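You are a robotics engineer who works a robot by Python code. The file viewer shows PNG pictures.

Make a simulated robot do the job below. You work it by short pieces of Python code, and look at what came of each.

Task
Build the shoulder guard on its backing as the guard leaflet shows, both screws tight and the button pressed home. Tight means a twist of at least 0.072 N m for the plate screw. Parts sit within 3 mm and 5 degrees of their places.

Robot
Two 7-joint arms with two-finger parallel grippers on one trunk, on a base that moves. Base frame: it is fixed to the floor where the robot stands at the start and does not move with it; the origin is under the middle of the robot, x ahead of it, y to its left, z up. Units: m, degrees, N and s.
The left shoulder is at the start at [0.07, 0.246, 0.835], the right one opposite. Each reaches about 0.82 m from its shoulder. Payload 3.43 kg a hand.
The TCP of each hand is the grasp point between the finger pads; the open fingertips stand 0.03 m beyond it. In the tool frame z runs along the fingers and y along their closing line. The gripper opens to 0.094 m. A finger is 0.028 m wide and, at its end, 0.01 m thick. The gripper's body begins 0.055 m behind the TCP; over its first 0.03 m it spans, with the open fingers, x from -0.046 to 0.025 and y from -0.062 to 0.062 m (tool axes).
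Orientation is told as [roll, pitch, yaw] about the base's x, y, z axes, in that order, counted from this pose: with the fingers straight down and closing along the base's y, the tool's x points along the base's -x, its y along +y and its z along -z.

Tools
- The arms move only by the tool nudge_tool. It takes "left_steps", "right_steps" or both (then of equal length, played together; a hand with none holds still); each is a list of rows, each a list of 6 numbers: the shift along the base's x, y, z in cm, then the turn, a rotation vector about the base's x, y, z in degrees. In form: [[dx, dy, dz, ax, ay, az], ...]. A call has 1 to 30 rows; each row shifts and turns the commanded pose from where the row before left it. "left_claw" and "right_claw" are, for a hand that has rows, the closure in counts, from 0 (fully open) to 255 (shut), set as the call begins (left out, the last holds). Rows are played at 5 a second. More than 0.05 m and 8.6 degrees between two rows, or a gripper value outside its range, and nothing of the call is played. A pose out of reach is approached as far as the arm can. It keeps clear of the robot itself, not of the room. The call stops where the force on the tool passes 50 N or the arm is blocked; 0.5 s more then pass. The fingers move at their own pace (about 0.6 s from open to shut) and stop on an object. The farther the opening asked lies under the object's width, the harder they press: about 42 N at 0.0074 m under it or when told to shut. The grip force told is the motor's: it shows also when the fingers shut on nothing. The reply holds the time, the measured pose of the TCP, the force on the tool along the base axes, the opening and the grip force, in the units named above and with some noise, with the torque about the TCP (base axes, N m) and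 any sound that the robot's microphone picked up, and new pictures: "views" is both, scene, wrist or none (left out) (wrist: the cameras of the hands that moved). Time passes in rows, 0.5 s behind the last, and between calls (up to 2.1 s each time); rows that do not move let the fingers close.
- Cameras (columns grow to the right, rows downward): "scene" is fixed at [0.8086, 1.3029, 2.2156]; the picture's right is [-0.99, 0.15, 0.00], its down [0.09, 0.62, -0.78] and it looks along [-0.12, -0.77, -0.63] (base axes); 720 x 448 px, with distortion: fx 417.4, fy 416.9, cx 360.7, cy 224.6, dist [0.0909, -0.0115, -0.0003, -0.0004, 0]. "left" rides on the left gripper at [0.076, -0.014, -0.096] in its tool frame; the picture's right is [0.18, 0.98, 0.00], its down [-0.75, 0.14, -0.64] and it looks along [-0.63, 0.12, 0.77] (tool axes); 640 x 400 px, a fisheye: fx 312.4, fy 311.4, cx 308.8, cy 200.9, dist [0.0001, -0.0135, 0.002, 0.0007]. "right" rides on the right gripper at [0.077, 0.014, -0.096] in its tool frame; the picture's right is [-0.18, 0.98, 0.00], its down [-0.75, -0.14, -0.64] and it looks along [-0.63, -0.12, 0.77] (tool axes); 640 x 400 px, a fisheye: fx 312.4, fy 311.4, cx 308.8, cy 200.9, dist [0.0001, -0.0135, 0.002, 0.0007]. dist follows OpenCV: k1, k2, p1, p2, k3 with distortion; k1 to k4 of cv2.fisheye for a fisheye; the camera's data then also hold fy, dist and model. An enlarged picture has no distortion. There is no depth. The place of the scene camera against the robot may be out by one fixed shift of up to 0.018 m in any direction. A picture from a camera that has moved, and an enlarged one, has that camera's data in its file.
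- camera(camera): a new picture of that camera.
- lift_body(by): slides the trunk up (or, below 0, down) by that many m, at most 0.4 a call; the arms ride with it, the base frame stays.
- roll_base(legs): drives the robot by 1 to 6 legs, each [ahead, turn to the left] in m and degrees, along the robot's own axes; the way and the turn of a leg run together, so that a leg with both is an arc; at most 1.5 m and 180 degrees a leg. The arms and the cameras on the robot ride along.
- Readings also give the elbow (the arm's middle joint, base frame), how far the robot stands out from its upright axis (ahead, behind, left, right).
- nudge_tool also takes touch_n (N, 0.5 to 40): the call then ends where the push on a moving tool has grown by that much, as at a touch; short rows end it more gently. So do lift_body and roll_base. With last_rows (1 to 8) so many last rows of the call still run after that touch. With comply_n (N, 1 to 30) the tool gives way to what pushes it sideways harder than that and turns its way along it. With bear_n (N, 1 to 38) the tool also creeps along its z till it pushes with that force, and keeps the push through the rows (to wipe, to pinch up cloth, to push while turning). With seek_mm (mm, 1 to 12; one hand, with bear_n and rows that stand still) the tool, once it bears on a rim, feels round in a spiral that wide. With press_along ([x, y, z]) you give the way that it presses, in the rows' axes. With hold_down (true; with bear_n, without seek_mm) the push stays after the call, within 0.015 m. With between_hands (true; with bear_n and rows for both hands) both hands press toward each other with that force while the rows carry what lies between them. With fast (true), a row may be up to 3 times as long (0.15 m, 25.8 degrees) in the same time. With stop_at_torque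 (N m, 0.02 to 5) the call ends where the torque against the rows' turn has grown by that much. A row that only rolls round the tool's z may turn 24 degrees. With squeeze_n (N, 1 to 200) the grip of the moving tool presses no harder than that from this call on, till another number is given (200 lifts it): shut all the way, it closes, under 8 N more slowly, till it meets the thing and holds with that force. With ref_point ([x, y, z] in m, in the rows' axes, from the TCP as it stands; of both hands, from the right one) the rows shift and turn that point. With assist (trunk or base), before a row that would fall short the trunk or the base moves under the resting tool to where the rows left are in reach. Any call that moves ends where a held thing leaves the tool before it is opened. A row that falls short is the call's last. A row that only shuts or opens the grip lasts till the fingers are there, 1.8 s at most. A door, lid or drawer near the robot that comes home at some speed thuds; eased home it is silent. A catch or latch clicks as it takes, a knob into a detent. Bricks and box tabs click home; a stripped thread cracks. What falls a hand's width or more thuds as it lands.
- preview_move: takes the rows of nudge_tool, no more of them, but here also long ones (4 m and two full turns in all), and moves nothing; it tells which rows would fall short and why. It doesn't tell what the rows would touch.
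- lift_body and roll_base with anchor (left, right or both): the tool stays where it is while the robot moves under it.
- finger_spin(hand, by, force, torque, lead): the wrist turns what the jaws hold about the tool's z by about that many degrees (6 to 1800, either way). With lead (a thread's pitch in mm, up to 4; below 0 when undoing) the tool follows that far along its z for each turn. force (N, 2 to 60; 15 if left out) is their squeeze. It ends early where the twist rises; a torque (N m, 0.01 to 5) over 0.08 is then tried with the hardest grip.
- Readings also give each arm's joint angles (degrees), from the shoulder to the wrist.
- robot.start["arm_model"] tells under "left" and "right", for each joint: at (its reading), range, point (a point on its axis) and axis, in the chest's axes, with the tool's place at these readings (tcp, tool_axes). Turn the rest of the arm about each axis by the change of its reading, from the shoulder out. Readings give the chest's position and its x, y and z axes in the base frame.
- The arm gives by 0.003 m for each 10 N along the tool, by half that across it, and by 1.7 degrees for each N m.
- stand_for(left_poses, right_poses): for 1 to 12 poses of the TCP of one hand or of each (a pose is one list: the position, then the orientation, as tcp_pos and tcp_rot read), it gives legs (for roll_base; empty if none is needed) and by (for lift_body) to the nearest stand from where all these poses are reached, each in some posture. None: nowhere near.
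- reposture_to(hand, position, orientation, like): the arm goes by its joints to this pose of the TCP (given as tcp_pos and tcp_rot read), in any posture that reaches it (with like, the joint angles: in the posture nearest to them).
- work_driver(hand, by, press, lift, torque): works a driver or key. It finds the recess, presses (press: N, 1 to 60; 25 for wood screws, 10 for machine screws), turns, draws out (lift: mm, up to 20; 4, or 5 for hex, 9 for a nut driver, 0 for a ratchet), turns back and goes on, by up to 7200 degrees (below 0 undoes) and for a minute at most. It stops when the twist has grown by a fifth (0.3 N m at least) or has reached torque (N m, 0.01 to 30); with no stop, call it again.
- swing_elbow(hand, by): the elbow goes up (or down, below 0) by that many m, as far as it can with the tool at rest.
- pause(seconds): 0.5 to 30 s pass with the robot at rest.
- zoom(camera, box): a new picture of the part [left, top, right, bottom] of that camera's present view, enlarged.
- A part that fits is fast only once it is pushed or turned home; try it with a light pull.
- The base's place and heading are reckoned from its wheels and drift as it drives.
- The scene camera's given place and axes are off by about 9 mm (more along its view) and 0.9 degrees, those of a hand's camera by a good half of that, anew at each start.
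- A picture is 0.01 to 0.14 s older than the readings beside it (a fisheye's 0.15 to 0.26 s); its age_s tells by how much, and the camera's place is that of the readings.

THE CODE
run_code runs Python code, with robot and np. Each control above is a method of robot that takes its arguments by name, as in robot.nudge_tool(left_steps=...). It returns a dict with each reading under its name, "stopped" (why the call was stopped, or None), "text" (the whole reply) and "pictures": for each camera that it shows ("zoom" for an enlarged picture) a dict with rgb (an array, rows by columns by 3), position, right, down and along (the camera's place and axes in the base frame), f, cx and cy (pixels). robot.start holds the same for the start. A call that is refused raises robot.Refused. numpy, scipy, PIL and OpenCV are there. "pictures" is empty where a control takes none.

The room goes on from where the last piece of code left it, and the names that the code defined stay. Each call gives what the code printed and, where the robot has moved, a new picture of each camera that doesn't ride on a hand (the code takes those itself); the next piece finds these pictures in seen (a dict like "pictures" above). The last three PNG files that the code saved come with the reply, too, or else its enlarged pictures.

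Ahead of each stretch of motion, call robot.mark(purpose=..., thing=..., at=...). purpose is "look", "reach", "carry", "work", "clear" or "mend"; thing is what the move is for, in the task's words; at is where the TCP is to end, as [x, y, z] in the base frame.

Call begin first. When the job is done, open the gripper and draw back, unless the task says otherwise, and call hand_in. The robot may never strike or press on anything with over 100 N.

Request:
begin()

```text
The code runs in /workdir/runs/start0.
clock: 0.0
left_tcp_pos: [0.5013, 0.2141, 1.0753]
left_tcp_rot: [0.0, -0.1, 0.0]
left_wrist_force: [0.1, 0.0, -0.5]
left_ft_torque: [0.0, -0.02, -0.02]
left_opening: 0.0941
left_grasp_force: 0.0
left_joint angles: [155.3, 0.7, 10.5, 38.5, 65.3, -160.5, 77.6]
left_elbow: [0.2167, 0.2456, 1.0861]
right_tcp_pos: [0.528, -0.2577, 1.0427]
right_tcp_rot: [0.0, 0.0, 0.0]
right_wrist_force: [0.6, -0.7, 0.8]
right_ft_torque: [0.01, -0.01, -0.01]
right_opening: 0.0941
right_grasp_force: 0.0
right_joint angles: [152.8, 3.5, 5.9, 41.0, 52.8, -146.6, 60.3]
right_elbow: [0.2267, -0.2615, 1.0771]
trunk travel left (down, up): [-0.415, 0.425]
robot x, y, heading: [-0.0016, -0.0002, -0.0]
stands out: [0.587, 0.272, 0.309, 0.32]
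chest position: [0.0004, 0.0016, 0.8354]
chest axes: [[1.0, 0.0, -0.0001], [0.0, 1.0, 0.0], [0.0001, 0.0, 1.0]]
at 0 s; pictures: scene
```

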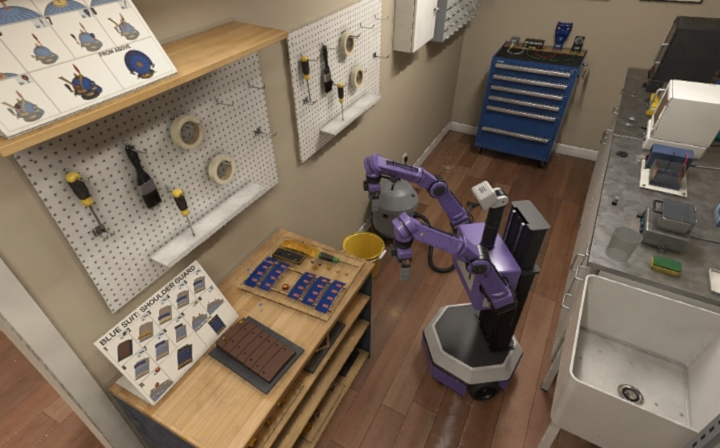

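```python
from PIL import Image
import cv2, json
print(robot.start.keys())
print({k:v for k,v in robot.start['pictures']['scene'].items() if k!='rgb'})
def sv(p,name): Image.fromarray(p['rgb']).save(name)
for i,b in enumerate([[90,255,245,410],[235,225,375,325],[200,300,320,400]]):
    r=robot.zoom(camera='scene',box=b)
    p=r['pictures']['zoom']; print(p['rgb'].shape, {k:v for k,v in p.items() if k!='rgb'})
    sv(p,f'z{i}.png')
```

```text
dict_keys(['stopped', 'text', 'clock', 'left_tcp_pos', 'left_tcp_rot', 'left_wrist_force', 'left_ft_torque', 'left_opening', 'left_grasp_force', 'left_joint angles', 'left_elbow', 'right_tcp_pos', 'right_tcp_rot', 'right_wrist_force', 'right_ft_torque', 'right_opening', 'right_grasp_force', 'right_joint angles', 'right_elbow', 'trunk travel left (down, up)', 'robot x, y, heading', 'stands out', 'chest position', 'chest axes', 'pictures', 'arm_model'])
{'position': array([0.8086, 1.3029, 2.2156]), 'right': array([-0.9888,  0.1494,  0.    ]), 'down': array([ 0.0942,  0.6236, -0.776 ]), 'along': array([-0.116 , -0.7673, -0.6307]), 'f': 417.4, 'cx': 360.7, 'cy': 224.6, 'fy': 416.9, 'dist': array([ 0.0909, -0.0115, -0.0003, -0.0004,  0.    ]), 'model': 'radial', 'age_s': 0.087}
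(450, 720, 3) {'position': array([0.8086, 1.3029, 2.2156]), 'right': array([-0.9888,  0.1494,  0.    ]), 'down': array([ 0.0942,  0.6236, -0.776 ]), 'along': array([-0.116 , -0.7673, -0.6307]), 'f': 1235.6, 'cx': 914.3, 'cy': -87.2, 'age_s': 0.087}
(450, 720, 3) {'position': array([0.8086, 1.3029, 2.2156]), 'right': array([-0.9888,  0.1494,  0.    ]), 'down': array([ 0.0942,  0.6236, -0.776 ]), 'along': array([-0.116 , -0.7673, -0.6307]), 'f': 1885.2, 'cx': 609.2, 'cy': -1.9, 'age_s': 0.087}
(450, 720, 3) {'position': array([0.8086, 1.3029, 2.2156]), 'right': array([-0.9888,  0.1494,  0.    ]), 'down': array([ 0.0942,  0.6236, -0.776 ]), 'along': array([-0.116 , -0.7673, -0.6307]), 'f': 1904.8, 'cx': 812.1, 'cy': -339.2, 'age_s': 0.087}
at 0 s; pictures: z0.png, z1.png, z2.png
```

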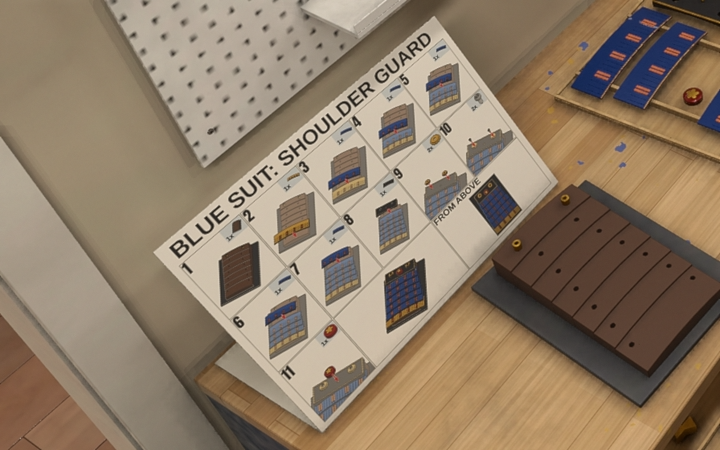

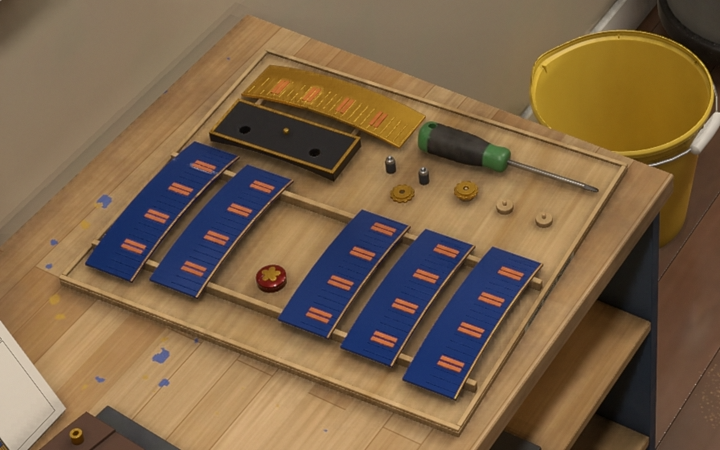

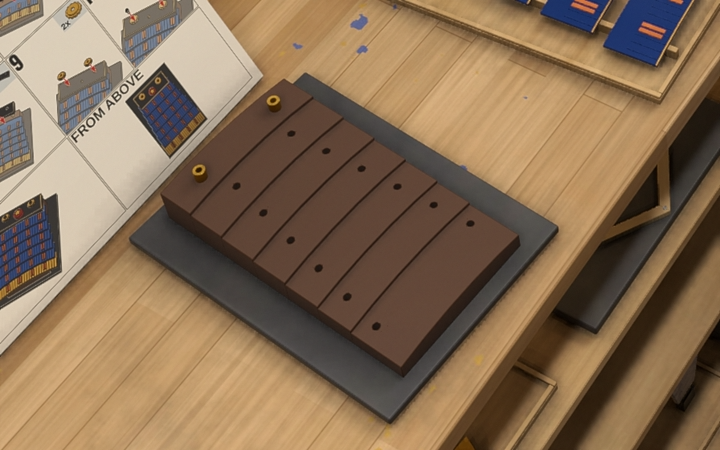

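```python
def zm(cam,box,name):
    r=robot.zoom(camera=cam,box=box); p=r['pictures']['zoom']; sv(p,name); return p
zm('scene',[95,315,175,365],'z0.png')
zm('scene',[150,262,238,330],'z1.png')
zm('scene',[115,345,205,405],'z2.png')
print(robot.start['arm_model'])
```

```text
{'left': {'at': [155.32, 0.73, 10.49, 38.46, 65.33, -160.46, 77.64], 'range': [[-66.0, 170.0], [-23.0, 147.0], [-147.0, 147.0], [2.0, 144.0], [-164.0, 164.0], [-164.0, 164.0], [-172.0, 172.0]], 'point': [[0.0699, 0.1771, 0.0001], [0.0699, 0.2463, 0.0001], [0.1061, 0.2474, 0.079], [0.2173, 0.2446, 0.2511], [0.2987, 0.238, 0.3263], [0.4996, 0.2145, 0.4303], [0.4996, 0.2145, 0.3753]], 'axis': [[0.0, -1.0, 0.0], [-0.9087, 0.0, 0.4174], [-0.4174, -0.0127, -0.9086], [0.1602, 0.9832, -0.0874], [-0.8832, 0.1033, -0.4575], [-0.8465, -0.1853, 0.499], [-0.0012, -0.0004, 1.0]], 'slides': [False, False, False, False, False, False, False], 'tcp': [0.4998, 0.2146, 0.2403], 'tool_axes': [[-1.0, 0.0003, -0.0012], [0.0004, 1.0, 0.0004], [0.0012, 0.0004, -1.0]]}, 'right': {'at': [152.8, 3.52, 5.89, 40.96, 52.78, -146.61, 60.33], 'range': [[-66.0, 170.0], [-23.0, 147.0], [-147.0, 147.0], [2.0, 144.0], [-164.0, 164.0], [-164.0, 164.0], [-172.0, 172.0]], 'point': [[0.0699, -0.1771, 0.0001], [0.0699, -0.2463, 0.0001], [0.1095, -0.2516, 0.0772], [0.2283, -0.261, 0.2438], [0.3164, -0.2622, 0.3114], [0.5271, -0.2575, 0.3969], [0.5271, -0.2575, 0.3419]], 'axis': [[0.0, -1.0, 0.0], [0.8895, 0.0, -0.457], [0.4562, -0.0613, 0.8878], [-0.0633, 0.9929, 0.1011], [0.9263, 0.0208, 0.3762], [0.7526, -0.4286, -0.4999], [0.0003, 0.0, -1.0]], 'slides': [False, False, False, False, False, False, False], 'tcp': [0.5272, -0.2575, 0.2069], 'tool_axes': [[-1.0, 0.0, -0.0003], [0.0, 1.0, 0.0], [0.0003, 0.0, -1.0]]}}
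at 0 s; pictures: z0.png, z1.png, z2.png
```

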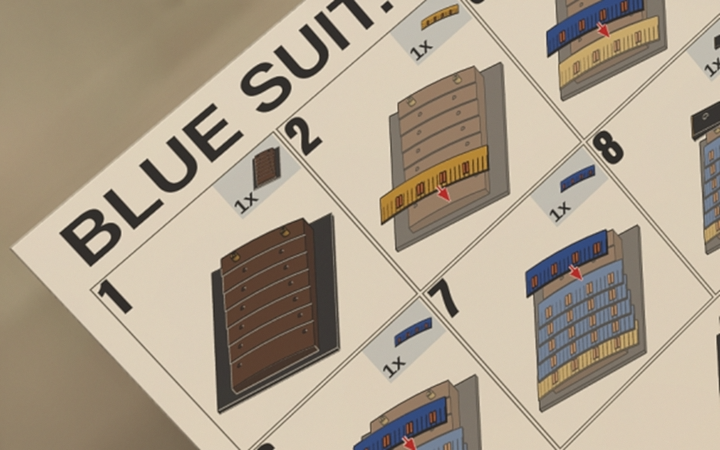

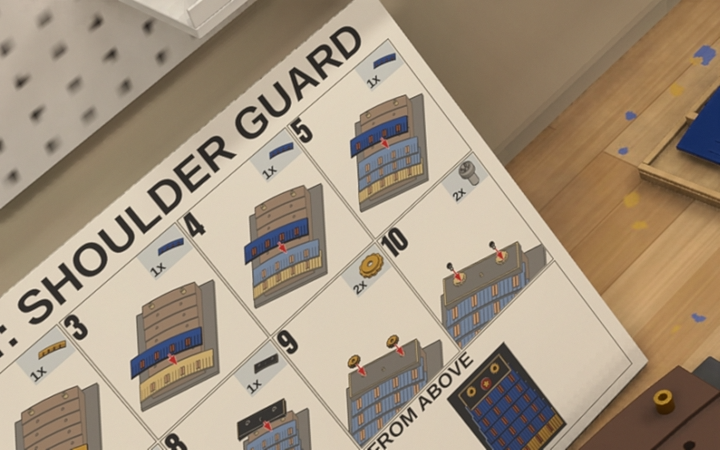

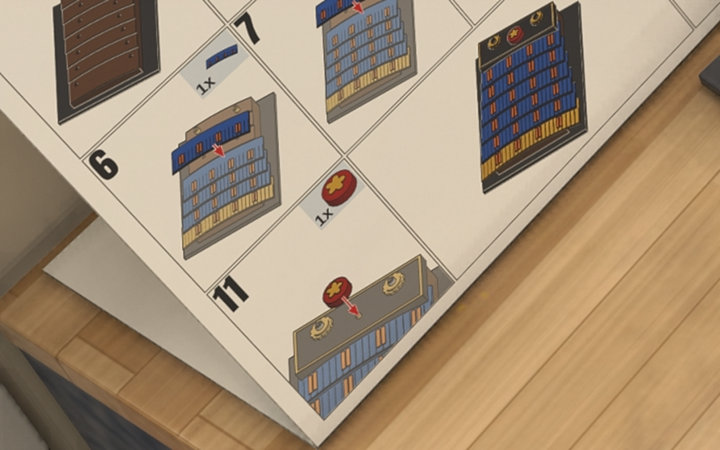

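```python
for h in ['left','right']:
    r=robot.camera(camera=h); p=r['pictures'][h]; sv(p,h+'.png'); print({k:v for k,v in p.items() if k!='rgb'})
zm('scene',[180,295,240,345],'z2.png')
```

```text
{'position': array([0.423 , 0.2003, 1.1691]), 'right': array([-1.832e-01,  9.831e-01,  9.000e-04]), 'down': array([0.7538, 0.1399, 0.642 ]), 'along': array([ 0.631 ,  0.1182, -0.7668]), 'f': 312.4, 'cx': 308.8, 'cy': 200.9, 'fy': 311.4, 'dist': array([ 0.0001, -0.0135,  0.002 ,  0.0007]), 'model': 'fisheye', 'age_s': 0.184}
{'position': array([ 0.4501, -0.2441,  1.1381]), 'right': array([ 1.834e-01,  9.830e-01, -2.000e-04]), 'down': array([ 0.7539, -0.1406,  0.6418]), 'along': array([ 0.6309, -0.1178, -0.7668]), 'f': 312.4, 'cx': 308.8, 'cy': 200.9, 'fy': 311.4, 'dist': array([ 0.0001, -0.0135,  0.002 ,  0.0007]), 'model': 'fisheye', 'age_s': 0.227}
at 0 s; pictures: left.png, right.png, z2.png
```

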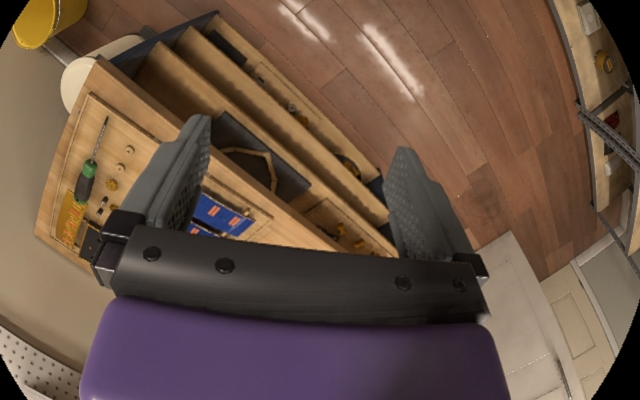

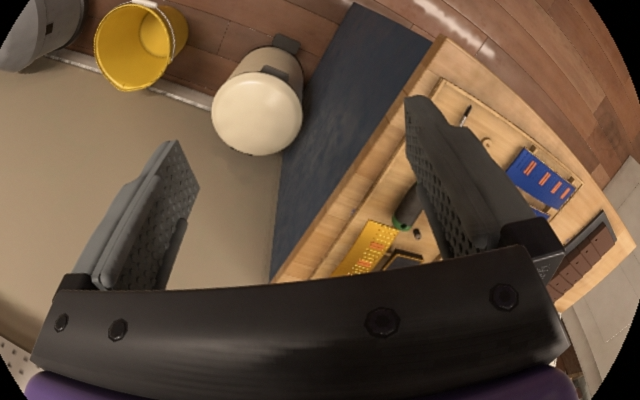

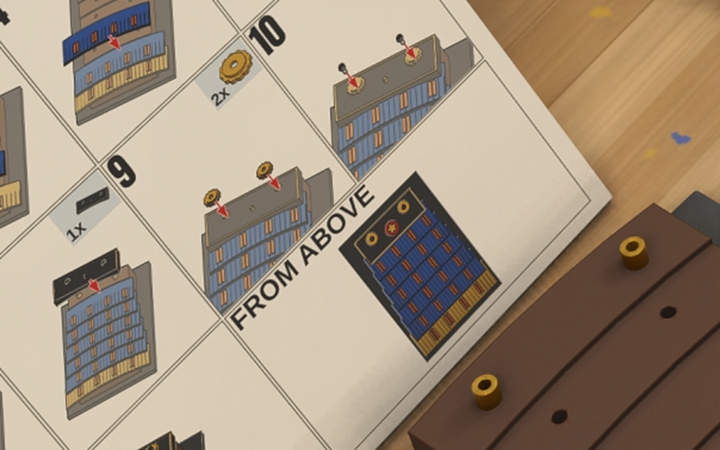

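```python
from scipy.spatial.transform import Rotation as Rot
def ray(p,u,v):
    fy=p.get('fy',p['f']); x=(u-p['cx'])/p['f']; y=(v-p['cy'])/fy
    m=p.get('model')
    if m=='fisheye':
        k=p['dist']; td=np.hypot(x,y); t=td
        for _ in range(20): t=td/(1+k[0]*t**2+k[1]*t**4+k[2]*t**6+k[3]*t**8)
        d=np.array([x/td*np.sin(t),y/td*np.sin(t),np.cos(t)]) if td>1e-9 else np.array([0,0,1.])
    elif m=='radial':
        q=cv2.undistortPoints(np.array([[[x,y]]],float),np.eye(3),np.array(p['dist']))[0,0]; d=np.array([q[0],q[1],1])
    else: d=np.array([x,y,1.])
    d=d[0]*np.array(p['right'])+d[1]*np.array(p['down'])+d[2]*np.array(p['along'])
    return np.array(p['position'],float), d/np.linalg.norm(d)
def proj(p,X):
    X=np.atleast_2d(X)-np.array(p['position']); c=np.stack([X@p['right'],X@p['down'],X@p['along']],1)
    m=p.get('model'); fy=p.get('fy',p['f'])
    if m=='fisheye':
        k=p['dist']; r=np.hypot(c[:,0],c[:,1])+1e-12; t=np.arctan2(r,c[:,2]); td=t*(1+k[0]*t**2+k[1]*t**4+k[2]*t**6+k[3]*t**8)
        x=c[:,0]/r*td; y=c[:,1]/r*td
    else:
        x=c[:,0]/c[:,2]; y=c[:,1]/c[:,2]
        if m=='radial':
            k=p['dist']; r2=x*x+y*y; g=1+k[0]*r2+k[1]*r2**2+k[4]*r2**3
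            x,y=x*g+2*k[2]*x*y+k[3]*(r2+2*x*x), y*g+k[2]*(r2+2*y*y)+2*k[3]*x*y
    return np.stack([x*p['f']+p['cx'],y*fy+p['cy']],1)
def onz(p,u,v,z):
    o,d=ray(p,u,v); return o+d*(z-o[2])/d[2]
def tri(obs):
    A=np.zeros((3,3));b=np.zeros(3);R=[ray(*o) for o in obs]
    for o,d in R:
        M=np.eye(3)-np.outer(d,d);A+=M;b+=M@o
    X=np.linalg.solve(A,b)
    return X,[round(float(np.linalg.norm(np.cross(X-o,d)))*1000,1) for o,d in R]
np.set_printoptions(precision=4,suppress=True,linewidth=160)
S1=zm('scene',[255,225,375,300],'z0.png')
L1=zm('left',[30,50,190,270],'z1.png')
R1=zm('right',[400,20,620,300],'z2.png')
print(L1['rgb'].shape,R1['rgb'].shape)
```

```text
(640, 640, 3) (640, 640, 3)
at 0 s; pictures: z0.png, z1.png, z2.png
```

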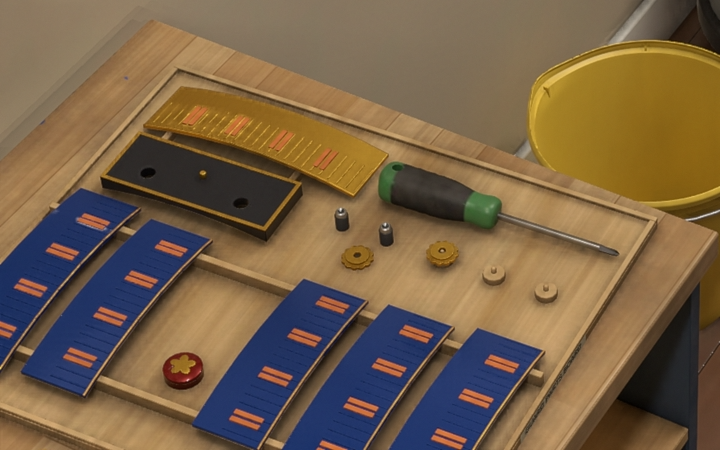

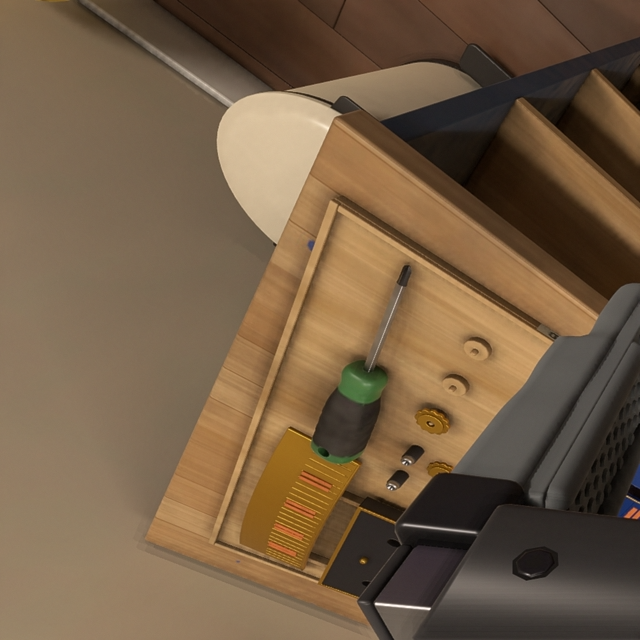

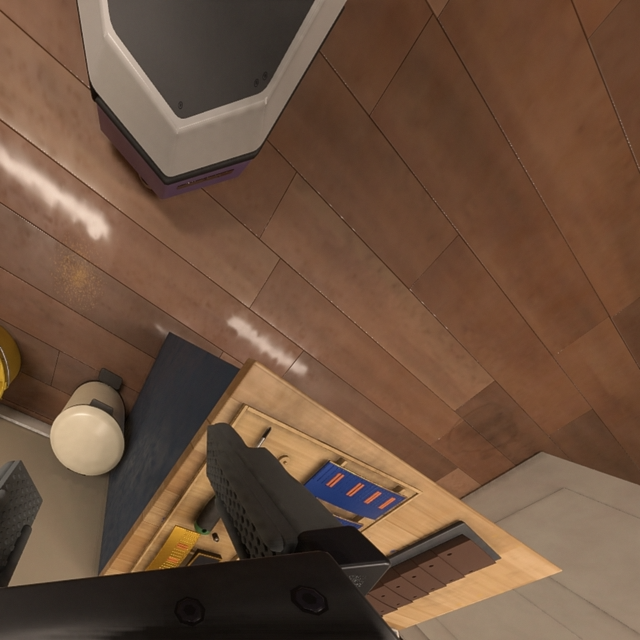

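```python
print('corner',tri([(S1,717,231),(L1,336,118),(R1,251,361)]), tri([(L1,336,118),(R1,251,361)]))
print('far',tri([(S1,153,20),(L1,146,540)]))
print('tray c',tri([(S1,656,217),(L1,334,199),(R1,244,405)]),tri([(L1,334,199),(R1,244,405)]))
print('tray c2',tri([(S1,178,68),(L1,210,543)]))
print('peg1',tri([(S1,545,287),(L1,476,350)]))
print('peg2',tri([(S1,493,269),(L1,455,386)]))
print('ros',tri([(S1,442,251),(L1,432,422)]))
print('plate stud',tri([(S1,203,173),(L1,363,561)]))
print('drv tip',tri([(S1,617,253),(L1,406,266),(R1,269,428)]))
S0=robot.start['pictures']['scene']
for n,uv in dict(c1=(365,263),c2=(281,228),c3=(108,386),back1=(250,317),back2=(304,350),back3=(268,393),back4=(209,353),e=(240,447)).items(): print(n,onz(S0,*uv,0.83))
S2=zm('scene',[100,340,330,448],'z0.png')
```

```text
corner (array([ 0.5311, -0.0989,  0.7947]), [15.9, 20.2, 8.7]) (array([ 0.5375, -0.0941,  0.7716]), [8.5, 8.5])
far (array([ 0.9745, -0.425 ,  0.7979]), [18.6, 18.6])
tray c (array([ 0.5775, -0.1073,  0.8077]), [16.6, 18.9, 7.2]) (array([ 0.5854, -0.1022,  0.785 ]), [5.6, 5.6])
tray c2 (array([ 0.9514, -0.3461,  0.8088]), [16.8, 16.8])
peg1 (array([ 0.6695, -0.0277,  0.8291]), [13.6, 13.6])
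peg2 (array([ 0.707 , -0.0539,  0.8253]), [15.2, 15.2])
ros (array([ 0.7449, -0.0801,  0.8244]), [15.0, 15.0])
plate stud (array([ 0.9289, -0.1906,  0.8274]), [16.9, 16.9])
drv tip (array([ 0.6134, -0.0711,  0.8117]), [14.3, 15.8, 6.4])
c1 [ 0.5767 -0.095   0.83  ]
c2 [ 0.9672 -0.4169  0.83  ]
c3 [1.553  0.3653 0.83  ]
back1 [1.0925 0.1443 0.83  ]
back2 [0.8811 0.3359 0.83  ]
back3 [1.0108 0.4874 0.83  ]
back4 [1.2328 0.2906 0.83  ]
e [1.0907 0.6505 0.83  ]
at 0 s; pictures: z0.png
```

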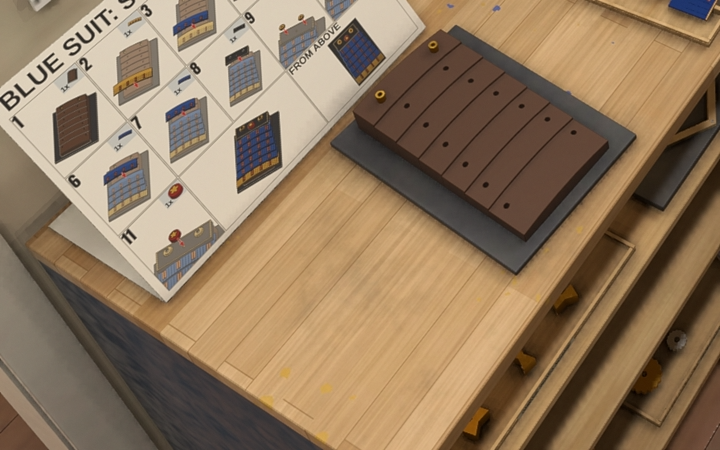

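```python
G1=zm('scene',[350,170,450,290],'z0.png')
a=zm('scene',[295,245,345,280],'z1.png')
b=zm('scene',[243,236,313,292],'z2.png')
for h in ['left','right']:
    t=np.array(robot.start[h+'_tcp_pos'])
    print(h,proj(G1,[t+[0,0.052,-0.03],t+[0,-0.052,-0.03]]))
```

```text
left [[361.7858 436.928 ]
 [339.8325 364.0881]]
right [[254.9553 177.576 ]
 [241.3111 128.5644]]
at 0 s; pictures: z0.png, z1.png, z2.png
```

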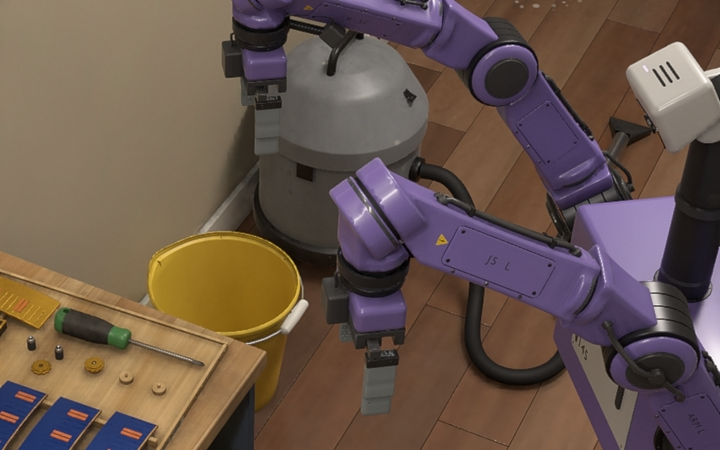

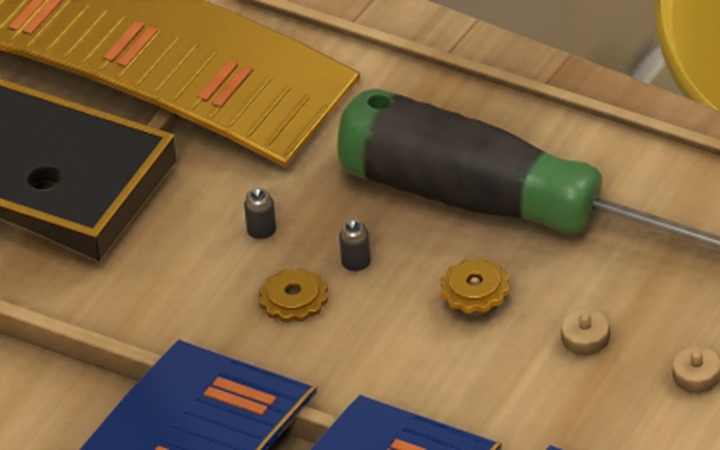

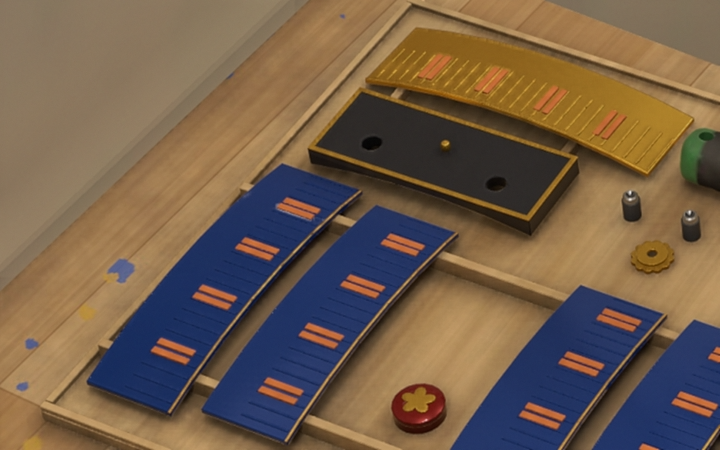

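```python
from scipy.optimize import least_squares
def adj(p,dp,dr):
    q=dict(p); R=Rot.from_rotvec(dr).as_matrix()
    q['position']=np.array(p['position'])+dp
    for k in ('right','down','along'): q[k]=R@np.array(p[k])
    return q
obs=[[('s',S1,717,231),('l',L1,336,118),('r',R1,251,361)],[('s',S1,153,20),('l',L1,146,540)],[('s',S1,656,217),('l',L1,334,199),('r',R1,244,405)],
[('s',S1,178,68),('l',L1,210,543)],[('s',S1,545,287),('l',L1,476,350)],[('s',S1,493,269),('l',L1,455,386)],[('s',S1,442,251),('l',L1,432,422)],[('s',S1,203,173),('l',L1,363,561)],[('s',S1,617,253),('l',L1,406,266),('r',R1,269,428)],
[('s',S1,341,210),('l',L1,391,486)],[('s',S1,386,225),('l',L1,407,461)]]
X0=np.array([tri([o[1:] for o in ob])[0] for ob in obs])
tl=np.array(robot.start['left_tcp_pos']);tr=np.array(robot.start['right_tcp_pos'])
def res(x):
    c={'s':x[0:6],'l':x[6:12],'r':x[12:18]}; X=x[18:].reshape(-1,3); r=[]
    for ob,P in zip(obs,X):
        for k,p,u,v in ob: r+=list((proj(adj(p,c[k][:3],c[k][3:]),P)[0]-[u,v])/1.5)
    g=adj(G1,x[:3],x[3:6])
    r+=list((proj(g,tl+[0,0.055,-0.03])[0]-[376,413])/3); r+=list((proj(g,tr+[0,0.055,-0.03])[0]-[266,153])/3)
    r+=list(x[:3]/0.012)+list(x[3:6]/0.01)+list(x[6:9]/0.003)+list(x[9:12]/0.006)+list(x[12:15]/0.003)+list(x[15:18]/0.006)
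    r+=[(X[0,2]-X[1,2])/0.001,(X[2,2]-X[3,2])/0.001,(X[4,2]-X[5,2])/0.001]
    return np.array(r)
s=least_squares(res,np.r_[np.zeros(18),X0.ravel()]); print(s.cost,s.x[:18].reshape(3,6)); XX=s.x[18:].reshape(-1,3); print(XX)
SC=s.x[:6].copy()
def sc(p): return adj(p,SC[:3],SC[3:])
zt=XX[0,2]
print([onz(sc(S2),*uv,zt) for uv in [(27,241),(545,340),(700,110),(330,448)]])
```

```text
17.546327022096857 [[ 0.0081  0.0032 -0.0136  0.0093 -0.0046 -0.0007]
 [-0.0021 -0.0023  0.0029  0.0011  0.003  -0.0018]
 [ 0.0058 -0.0009 -0.0002 -0.0015 -0.0073 -0.005 ]]
[[ 0.5412 -0.096   0.7749]
 [ 0.9859 -0.4306  0.775 ]
 [ 0.588  -0.1064  0.7867]
 [ 0.9633 -0.3514  0.7865]
 [ 0.6852 -0.0418  0.7889]
 [ 0.7227 -0.0661  0.7889]
 [ 0.7606 -0.091   0.7912]
 [ 0.9434 -0.1961  0.8031]
 [ 0.6243 -0.0706  0.791 ]
 [ 0.8361 -0.1412  0.7982]
 [ 0.802  -0.1181  0.7989]]
[array([1.5854, 0.3624, 0.7749]), array([1.0034, 0.5674, 0.7749]), array([0.8152, 0.3047, 0.7749]), array([1.2173, 0.6465, 0.7749])]
at 0 s; pictures: none, as the robot has not moved
```

```python
C0=np.array([0.5412,-0.096]); th=np.radians(-37.0); N=np.array([np.cos(th),np.sin(th)]); U=np.array([-N[1],N[0]])
def ortho(pics,z,o,ex,ey,w,h,mm):
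    # picture: right = ex, down = ey
    jj,ii=np.meshgrid(np.arange(w),np.arange(h))
    P=np.array(o)[None,:2]+(jj.ravel()[:,None]*np.array(ex)[None,:2]+ii.ravel()[:,None]*np.array(ey)[None,:2])*mm/1000
    P=np.c_[P,np.full(len(P),z)]; out=np.zeros((h,w,3),np.uint8)
    for p in pics:
        uv=proj(p,P).astype(np.float32); H,W=p['rgb'].shape[:2]
        im=cv2.remap(p['rgb'],uv[:,0].reshape(h,w),uv[:,1].reshape(h,w),cv2.INTER_CUBIC)
        m=((uv[:,0]>0)&(uv[:,0]<W-1)&(uv[:,1]>0)&(uv[:,1]<H-1)&((P-p['position'])@p['along']>0)).reshape(h,w)
        out[m]=im[m]
    return out
tiles=[robot.zoom(camera='scene',box=b)['pictures']['zoom'] for b in ([200,310,320,398],[230,250,350,325],[265,255,375,325],[255,225,375,300])]
im=ortho([sc(S0)]+[sc(t) for t in tiles],0.795,C0+U*0.9+N*0.6,-U,-N,950,650,1.0)
for k in range(0,950,100): cv2.line(im,(k,0),(k,649),(0,255,0),1); cv2.putText(im,f'{0.9-k/1000:.1f}',(k+2,12),0,0.4,(255,255,255))
for k in range(0,650,100): cv2.line(im,(0,k),(949,k),(0,255,0),1); cv2.putText(im,f'{0.6-k/1000:.1f}',(2,k+24),0,0.4,(255,255,255))
Image.fromarray(im).save('top.png')
print('robot in bench frame n,u',(-C0)@N,(-C0)@U)
```

```text
robot in bench frame n,u -0.4899957802601915 -0.2490332815653484
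at 0 s; pictures: top.png
```

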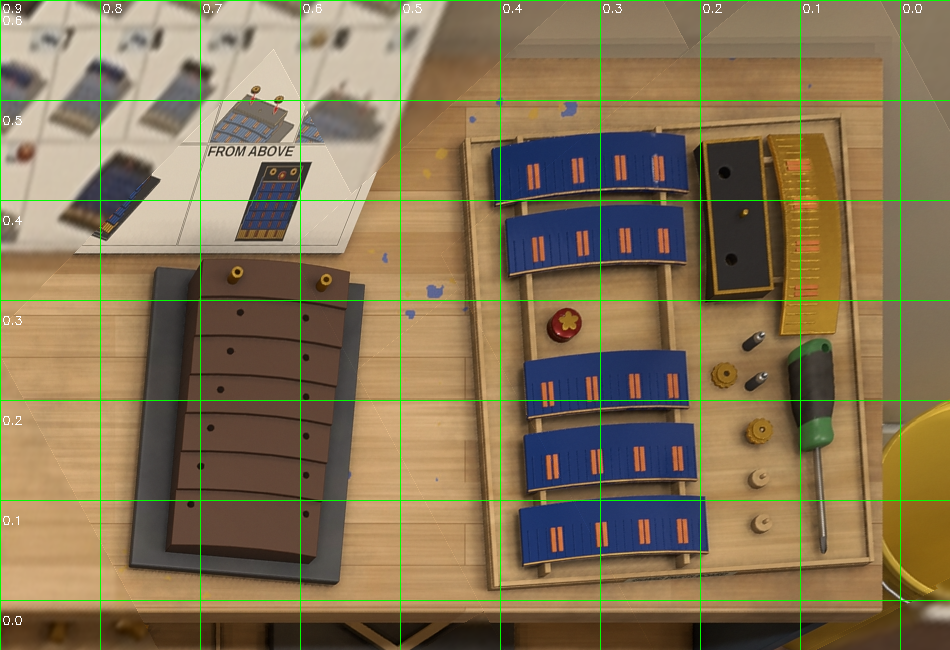

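```python
def bn(P): P=np.array(P); return np.array([(P[:2]-C0)@N,(P[:2]-C0)@U,P[2]])
def onplane(p,u,v,P0,nrm):
    o,d=ray(p,u,v); return o+d*((np.array(P0)-o)@nrm)/(d@nrm)
s0=sc(S0); N3=np.r_[N,0];U3=np.r_[U,0]
W=zm('scene',[120,160,300,290],'z0.png')
B=zm('scene',[400,290,540,410],'z1.png')
b1=onz(s0,153,404,0.775); b2=onz(s0,238,317,0.775); print('leaflet bottom',bn(b1),bn(b2))
print('leaflet top',bn(onplane(s0,95,342,b1,U3)),bn(onplane(s0,196,260,b2,U3)))
for uv in [(150,256),(252,181),(111,312),(278,183)]: print('wall',uv,bn(onplane(s0,*uv,np.r_[C0+N*0.56,0],N3)))
```

```text
leaflet bottom [0.3681 0.9665 0.775 ] [0.3624 0.5506 0.775 ]
leaflet top [0.5072 0.9665 1.0431] [0.5079 0.5506 1.042 ]
wall (150, 256) [0.56   0.6777 1.149 ]
wall (252, 181) [0.56   0.1286 1.1478]
wall (111, 312) [0.56   0.8691 1.0515]
wall (278, 183) [ 0.56   -0.0387  1.0381]
at 0 s; pictures: z0.png, z1.png
```

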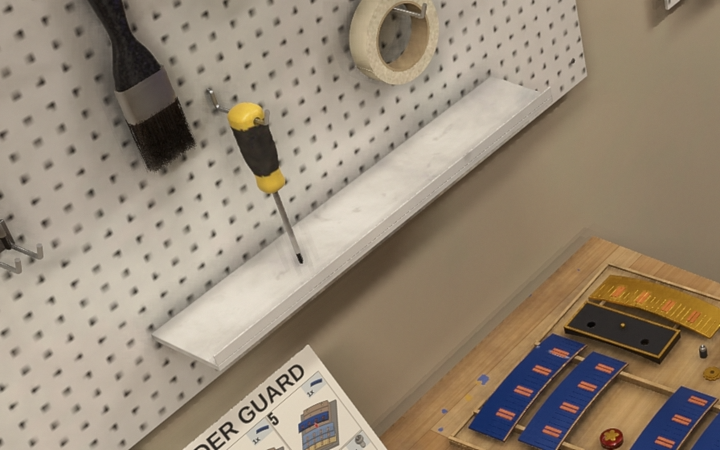

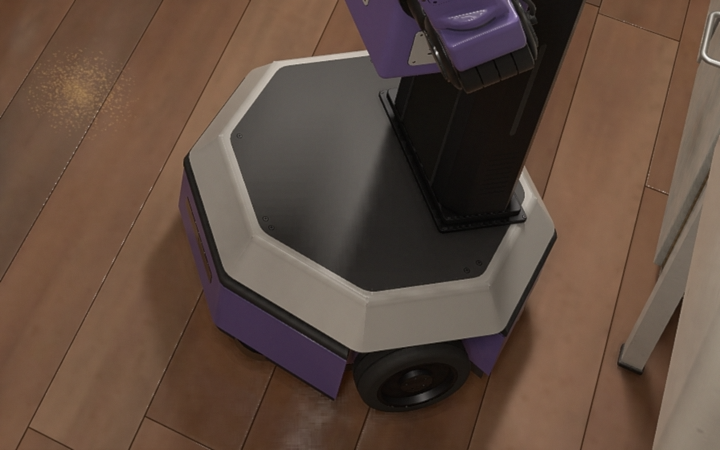

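```python
w=sc(W); a=onplane(w,152,333,np.r_[C0+N*0.56,0],N3); print('ledge back',bn(a),'front',bn(onplane(w,218,371,a,U3)),bn(onplane(w,215,357,a,U3)))
a=onplane(w,492,76,np.r_[C0+N*0.56,0],N3); print('ledge back',bn(a),'front',bn(onplane(w,551,102,a,U3)))
g=sc(G1)
for uv in [(378,160),(330,190),(337,250),(322,290),(415,185),(376,413)]: print('wrist',uv,onplane(g,*uv,tl,np.array([0,1,0]))-tl)
bb=sc(B)
for z in (0.2,0.25): print(z,[onz(bb,*uv,z)[:2].round(3) for uv in [(184,162),(248,74),(225,277),(358,353),(503,335),(556,235)]])
print('wheel',onz(bb,410,411,0.0), 'corner low', onz(bb,335,400,0.04), onz(bb,215,327,0.04), onz(bb,179,203,0.04))
AM=robot.start['arm_model']
def fk(h,q,full=False):
    m=AM[h]; R=np.eye(3); t=np.zeros(3); pts=[]
    for i in range(7):
        p=np.array(m['point'][i]); ax=np.array(m['axis'][i]); ax=ax/np.linalg.norm(ax); pts.append(R@p+t)
        Ri=Rot.from_rotvec(ax*np.radians(q[i]-m['at'][i])).as_matrix()
        t=t+R@(p-Ri@p); R=R@Ri
    P=R@np.array(m['tcp'])+t; T=R@np.array(m['tool_axes']).T
    return (P,T,np.array(pts)) if full else (P,T)
R0=np.diag([-1.,1,-1])
def rpy2R(r): return Rot.from_euler('xyz',r,degrees=True).as_matrix()@R0
def R2rpy(R): return Rot.from_matrix(R@R0.T).as_euler('xyz',degrees=True)
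def ik(h,P,T,q0=None,w=0.002):
    m=AM[h]; rg=np.array(m['range']); q0=np.array(m['at'] if q0 is None else q0,float); q0=np.clip(q0,rg[:,0]+1.01,rg[:,1]-1.01)
    def f(q):
        p,t=fk(h,q); return np.r_[(p-P)*1000,np.degrees(Rot.from_matrix(t@T.T).as_rotvec())*3,(q-q0)*w]
    s=least_squares(f,q0,bounds=(rg[:,0]+1,rg[:,1]-1),max_nfev=80); return s.x,np.linalg.norm(s.fun[:6])
def Pb(n,u,z): return np.r_[C0+N*n+U*u,z]
keys=dict(A=(0.435,0.31,0.83,53),C=(0.215,0.29,0.83,53),E=(0.07,0.29,0.83,53),gold=(0.365,0.09,0.83,-37),bk0=(0.07,0.655,0.84,48),bk6=(0.31,0.625,0.85,48),drv=(0.31,0.60,1.03,48))
for h in ('left','right'):
  for off in (0,-180):
    print(h,off,robot.stand_for(**{h+'_poses':[list(Pb(*k[:3]))+[0,0,k[3]+off] for k in keys.values()]}))
```

```text
ledge back [0.56   0.6825 1.1491] front [0.4684 0.6825 1.1367] [0.4635 0.6825 1.1592]
ledge back [0.56   0.1376 1.1484] front [0.4658 0.1376 1.1383]
wrist (378, 160) [ 0.     -0.      0.2447]
wrist (330, 190) [ 0.0434 -0.      0.2148]
wrist (337, 250) [ 0.0332 -0.      0.1398]
wrist (322, 290) [ 0.0456 -0.      0.0897]
wrist (415, 185) [-0.0374 -0.      0.2107]
wrist (376, 413) [-0.0202 -0.     -0.0959]
0.2 [array([ 0.257, -0.077]), array([ 0.113, -0.224]), array([0.251, 0.12 ]), array([0.105, 0.259]), array([-0.1  ,  0.264]), array([-0.24 ,  0.127])]
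0.25 [array([ 0.271, -0.043]), array([ 0.131, -0.186]), array([0.265, 0.15 ]), array([0.123, 0.286]), array([-0.077,  0.29 ]), array([-0.214,  0.156])]
wheel [-0.0088  0.2529  0.    ] corner low [0.106  0.2401 0.04  ] [0.2438 0.1037 0.04  ] [ 0.2408 -0.1136  0.04  ]
left 0 {'stopped': None, 'text': 'legs: [[0.0, 33.7], [0.5408, 0.0], [0.0, -123.7]]\nby: 0.4', 'legs': [[0.0, 33.7], [0.5408, 0.0], [0.0, -123.7]], 'by': 0.4, 'pictures': {}}
left -180 {'stopped': None, 'text': 'legs: [[0.0, 33.7], [0.5408, 0.0], [0.0, -123.7]]\nby: 0.4', 'legs': [[0.0, 33.7], [0.5408, 0.0], [0.0, -123.7]], 'by': 0.4, 'pictures': {}}
right 0 {'stopped': None, 'text': 'legs: [[0.0, 36.9], [0.75, 0.0], [0.0, -21.9]]\nby: 0.4', 'legs': [[0.0, 36.9], [0.75, 0.0], [0.0, -21.9]], 'by': 0.4, 'pictures': {}}
right -180 {'stopped': None, 'text': 'legs: [[0.0, 36.9], [0.75, 0.0], [0.0, -21.9]]\nby: 0.4', 'legs': [[0.0, 36.9], [0.75, 0.0], [0.0, -21.9]], 'by': 0.4, 'pictures': {}}
at 0 s; pictures: scene
```

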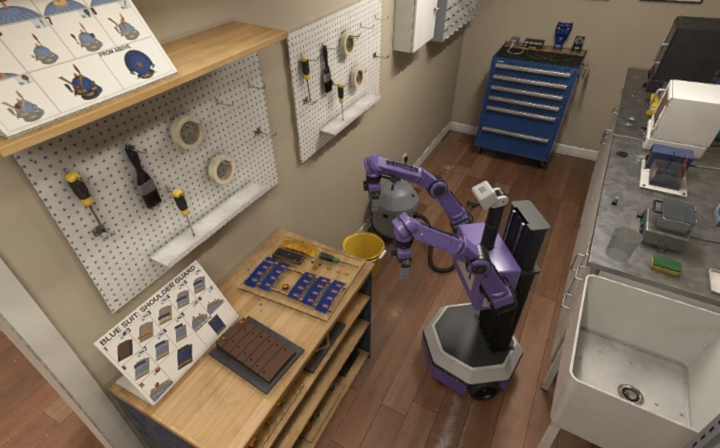

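```python
def Rz(a): return Rot.from_euler('z',a,degrees=True).as_matrix()
def tochest(P,T,nc,uc,hd,lift):
    c=Pb(nc,uc,0.8354+lift); R=Rz(hd); return R.T@(P-c),R.T@T
keys=dict(gold=(0.365,0.09,0.825,-37),bk0=(0.07,0.655,0.83,48),A=(0.435,0.31,0.82,56),E=(0.07,0.29,0.82,56),Ehi=(0.07,0.29,0.92,56),plate=(0.385,0.165,0.82,143),bk6=(0.31,0.625,0.85,48),drv=(0.32,0.67,1.03,48))
for hd in (-70,-82):
 for uc in (0.25,0.32):
  for lift in (0.25,0.33):
    print('hd',hd,'uc',uc,'lift',lift)
    for k,v in keys.items():
        y=v[3]-180 if k not in('gold','plate') else v[3]
        if k=='plate': y=-37
        P,T=tochest(Pb(*v[:3]),rpy2R([0,0,y]),-0.32,uc,hd,lift)
        q,e=ik('left',P,T,[90,20,10,70,60,-100,50])
        _,_,pts=fk('left',q,True); el=bn(Rz(hd)@pts[3]+Pb(-0.32,uc,0.8354+lift))
        print('  ',k,q.round(0),round(e,1),'d',np.linalg.norm(pts[5]-pts[1]).round(3),'elbow',el.round(2))
```

```text
hd -70 uc 0.25 lift 0.25
   gold [108.  -6. -12.  47.  35. -73.  48.] 0.0 d 0.596 elbow [0.1  0.24 1.15]
   bk0 [ 169.   28.  -81.  131.   25.  -24. -155.] 0.0 d 0.315 elbow [0.   0.53 1.32]
   A [115.  31.   9.  57.  -5. -68. -47.] 0.0 d 0.578 elbow [0.15 0.41 1.16]
   E [153.  13.   2. 143. -43. -20.  -5.] 7.3 d 0.258 elbow [0.04 0.39 1.32]
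   Ehi [169.  56.  14. 143. -43. -79.  23.] 14.2 d 0.258 elbow [0.05 0.58 1.24]
   plate [113.   8.   1.  57.  13. -66.  46.] 0.0 d 0.576 elbow [0.13 0.3  1.17]
   bk6 [162.  46. -45.  90.  -7. -53. -93.] 0.0 d 0.486 elbow [0.06 0.56 1.26]
   drv [169.  34. -53.  75.  13. -84. -94.] 0.0 d 0.53 elbow [0.02 0.54 1.3 ]
hd -70 uc 0.25 lift 0.33
   gold [ 95.  -6. -14.  37.  36. -70.  48.] 0.0 d 0.611 elbow [0.1  0.24 1.16]
   bk0 [ 169.   45.  -78.  126.   21.  -10. -159.] 0.0 d 0.341 elbow [0.03 0.58 1.35]
   A [102.  25.   1.  49.   9. -61. -56.] 0.0 d 0.593 elbow [0.16 0.37 1.19]
   E [134.  -2.  -0. 138. -21.   5. -34.] 0.0 d 0.282 elbow [0.06 0.29 1.35]
   Ehi [157.  22.   4. 143. -46. -32.   0.] 10.8 d 0.258 elbow [0.04 0.44 1.4 ]
   plate [101.  10.   6.  49.   7. -61.  47.] 0.0 d 0.592 elbow [0.14 0.3  1.19]
   bk6 [153.  56. -38.  85. -16. -45. -90.] 0.0 d 0.5 elbow [0.08 0.58 1.28]
   drv [169.  41. -51.  80.   2. -71. -94.] 0.0 d 0.516 elbow [0.03 0.56 1.36]
hd -70 uc 0.32 lift 0.25
   gold [ 89.  -6.  -2.  11.  29. -92.  66.] 7.0 d 0.627 elbow [0.1  0.31 1.05]
   bk0 [ 169.   22.  -71.  141.   18.  -17. -143.] 0.0 d 0.266 elbow [-0.    0.57  1.34]
   A [108.  26.  19.  48.  -8. -74. -38.] 0.0 d 0.595 elbow [0.16 0.44 1.14]
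   E [150.   3.  13. 136. -26. -20.  -9.] 0.0 d 0.29 elbow [0.02 0.4  1.32]
   Ehi [142.  55.  43. 138. -48. -83.  38.] 0.0 d 0.281 elbow [0.1  0.61 1.22]
   plate [102.  -3. -11.  37.  35. -78.  51.] 0.0 d 0.611 elbow [0.11 0.32 1.12]
   bk6 [162.  45. -37.  97. -17. -51. -78.] 0.0 d 0.46 elbow [0.06 0.63 1.26]
   drv [169.  28. -47.  85.  12. -79. -87.] 0.0 d 0.501 elbow [0.01 0.58 1.32]
hd -70 uc 0.32 lift 0.33
   gold [ 82.  -7.  -7.  11.  29. -80.  61.] 16.5 d 0.627 elbow [0.09 0.31 1.1 ]
   bk0 [167.  42. -68. 135. -59.  -3. -76.] 0.0 d 0.296 elbow [0.04 0.64 1.35]
   A [ 95.  19.  10.  38.   5. -68. -46.] 0.0 d 0.61 elbow [0.15 0.41 1.16]
   E [134.  -8.   9. 130. -16.  -4. -24.] 0.0 d 0.32 elbow [0.04 0.33 1.34]
   Ehi [152.  13.  16. 137. -40. -30.   7.] 0.0 d 0.285 elbow [0.04 0.45 1.4 ]
   plate [ 85.  -2. -13.  18.  36. -80.  53.] 0.0 d 0.625 elbow [0.11 0.33 1.11]
   bk6 [153.  56. -30.  93. -30. -45. -73.] 0.0 d 0.475 elbow [0.08 0.65 1.29]
   drv [169.  37. -44.  90.  -2. -67. -86.] 0.0 d 0.486 elbow [0.03 0.61 1.38]
hd -82 uc 0.25 lift 0.25
   gold [121.  15.  -2.  70.   8. -59.  52.] 0.0 d 0.547 elbow [0.14 0.25 1.2 ]
   bk0 [ 146.   37.  -96.  127. -126.   48.  -38.] 0.0 d 0.333 elbow [0.13 0.43 1.26]
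   A [131.  43. -10.  72.  -7. -59. -52.] 0.0 d 0.541 elbow [0.17 0.39 1.2 ]
   E [159.  33. -14. 143. -49. -34.  -2.] 38.7 d 0.258 elbow [0.1  0.41 1.3 ]
   Ehi [169. -19. -23. 143.  43. -58. -70.] 47.2 d 0.258 elbow [-0.1   0.26  1.35]
   plate [123.  12. -18.  75.  27. -56.  31.] 0.0 d 0.531 elbow [0.13 0.25 1.21]
   bk6 [ 168.   45.  -71.   91.   11.  -50. -112.] 0.0 d 0.479 elbow [0.1  0.5  1.27]
   drv [ 169.   33.  -80.   76.   30.  -83. -110.] 0.0 d 0.528 elbow [0.07 0.47 1.31]
hd -82 uc 0.25 lift 0.33
   gold [108.   7. -12.  63.  27. -53.  39.] 0.0 d 0.563 elbow [0.13 0.21 1.23]
   bk0 [ 131.   49.  -80.  122. -105.   48.  -50.] 0.0 d 0.357 elbow [0.16 0.45 1.27]
   A [115.  43.  -4.  65.  -5. -52. -57.] 0.0 d 0.557 elbow [0.19 0.37 1.23]
   E [132.   6. -13. 143. -38.  12. -24.] 11.2 d 0.258 elbow [0.09 0.24 1.34]
   Ehi [168.  42. -15. 143. -50. -49.   5.] 42.7 d 0.258 elbow [0.1  0.47 1.36]
   plate [112.  21.  -7.  69.  11. -48.  37.] 0.0 d 0.548 elbow [0.16 0.26 1.24]
   bk6 [ 157.   54.  -65.   87.   15.  -41. -119.] 0.0 d 0.494 elbow [0.13 0.5  1.3 ]
   drv [ 169.   39.  -78.   81.   23.  -69. -114.] 0.0 d 0.513 elbow [0.08 0.49 1.37]
hd -82 uc 0.32 lift 0.25
   gold [110.   1. -14.  52.  35. -70.  51.] 0.0 d 0.586 elbow [0.11 0.25 1.16]
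   bk0 [ 154.   27.  -90.  139. -125.   34.  -29.] 0.0 d 0.276 elbow [0.09 0.48 1.31]
   A [124.  36.  -4.  67.  -3. -61. -46.] 0.0 d 0.553 elbow [0.17 0.42 1.19]
   E [153.  16.   1. 143. -44. -23.   6.] 12.6 d 0.258 elbow [0.07 0.39 1.32]
   Ehi [169.  64.  14. 143. -43. -88.  38.] 19.7 d 0.258 elbow [0.12 0.59 1.21]
   plate [117.  15.  -4.  64.  13. -62.  49.] 0.0 d 0.562 elbow [0.14 0.31 1.19]
   bk6 [169.  41. -63. 100.   1. -45. -99.] 0.0 d 0.447 elbow [0.09 0.56 1.28]
   drv [ 169.   25.  -73.   88.   26.  -78. -104.] 0.0 d 0.492 elbow [0.05 0.51 1.33]
hd -82 uc 0.32 lift 0.33
   gold [ 99.   5.  -6.  44.  23. -65.  53.] 0.0 d 0.601 elbow [0.13 0.26 1.18]
   bk0 [140.  42. -76. 133. -95.  35. -52.] 0.0 d 0.305 elbow [0.15 0.51 1.31]
   A [110.  35.  -2.  60.   1. -55. -52.] 0.0 d 0.57 elbow [0.19 0.4  1.22]
   E [134.  -0.  -2. 139. -17.   6. -29.] 0.0 d 0.275 elbow [0.07 0.28 1.35]
   Ehi [158.  25.   2. 143. -47. -35.  13.] 16.2 d 0.258 elbow [0.08 0.44 1.4 ]
   plate [105.  16.  -0.  57.  10. -56.  48.] 0.0 d 0.578 elbow [0.16 0.31 1.21]
   bk6 [ 161.   51.  -58.   96.   -3.  -36. -101.] 0.0 d 0.462 elbow [0.12 0.57 1.31]
   drv [ 169.   32.  -70.   92.   18.  -64. -106.] 0.0 d 0.477 elbow [0.07 0.53 1.39]
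at 0 s; pictures: none, as the robot has not moved
```

```python
print('counter leg',onz(sc(B),632,370,0.0))
tg=Pb(-0.323,0.229,0)[:2]-np.array([-0.0016,-0.0002]); a=np.degrees(np.arctan2(tg[1],tg[0])); d=np.linalg.norm(tg); print(a,d)
robot.mark(purpose='reach',thing='gold lame on the parts tray',at=[0.78,-0.13,1.35])
r=robot.lift_body(by=0.28); print(r['stopped'])
r=robot.roll_base(legs=[[0,a],[d,0],[0,-72-a]]); print(r['text'])
```

```text
counter leg [-0.3559  0.2422  0.    ]
33.662172874817564 0.5078049810786994
None
clock: 13.3
left_tcp_pos: [0.7548, -0.1223, 1.3547]
left_tcp_rot: [0.0, -0.1, -74.1]
left_wrist_force: [0.1, 0.2, 0.1]
left_ft_torque: [0.0, 0.0, 0.01]
left_opening: 0.0941
left_grasp_force: 0.1
left_joint angles: [155.2, 0.7, 10.5, 38.2, 65.9, -161.1, 78.3]
left_elbow: [0.7034, 0.1588, 1.3634]
right_tcp_pos: [0.3094, -0.279, 1.3211]
right_tcp_rot: [-0.1, 0.0, -74.0]
right_wrist_force: [-0.8, 0.9, 0.0]
right_ft_torque: [0.02, -0.02, -0.03]
right_opening: 0.0941
right_grasp_force: 0.1
right_joint angles: [152.8, 3.6, 6.2, 40.9, 52.7, -146.9, 60.7]
right_elbow: [0.2217, 0.0074, 1.3579]
trunk travel left (down, up): [-0.694, 0.146]
robot x, y, heading: [0.41, 0.2985, -74.2]
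stands out: [0.586, 0.272, 0.309, 0.319]
chest position: [0.4111, 0.2992, 1.113]
chest axes: [[0.2748, -0.9615, -0.0001], [0.9615, 0.2748, -0.0003], [0.0003, 0.0, 1.0]]
at 13 s; pictures: scene
```

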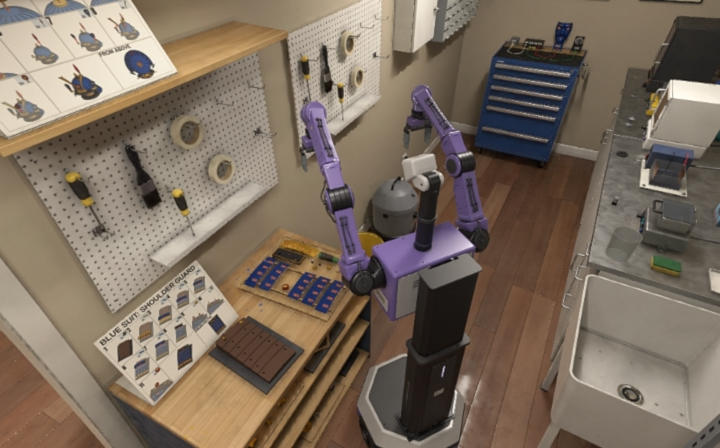

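```python
import pickle
LOG=[]
def cam(h,name=None):
    r=robot.camera(camera=h); p=r['pictures'][h]
    if name: sv(p,name)
    return p
FL=cam('left','left.png'); FR=cam('right','right.png')
print(proj(FL,[Pb(0.365,0.09,0.81),Pb(0.2,0.64,0.81),Pb(0.2,0.3,0.8),Pb(0.43,0.75,0.9)]))
print(r.keys())
r2=robot.camera(camera='left'); print(r2['text'])
print(bn(r['chest position']))
```

```text
[[338.2928  97.0577]
 [531.0263 -40.3545]
 [399.0266  -9.1008]
 [601.0276  52.7838]]
dict_keys(['stopped', 'text', 'clock', 'left_tcp_pos', 'left_tcp_rot', 'left_wrist_force', 'left_ft_torque', 'left_opening', 'left_grasp_force', 'left_joint angles', 'left_elbow', 'right_tcp_pos', 'right_tcp_rot', 'right_wrist_force', 'right_ft_torque', 'right_opening', 'right_grasp_force', 'right_joint angles', 'right_elbow', 'trunk travel left (down, up)', 'robot x, y, heading', 'stands out', 'chest position', 'chest axes', 'pictures'])
taken
[-0.3417  0.2373  1.113 ]
at 13 s; pictures: left.png, right.png
```

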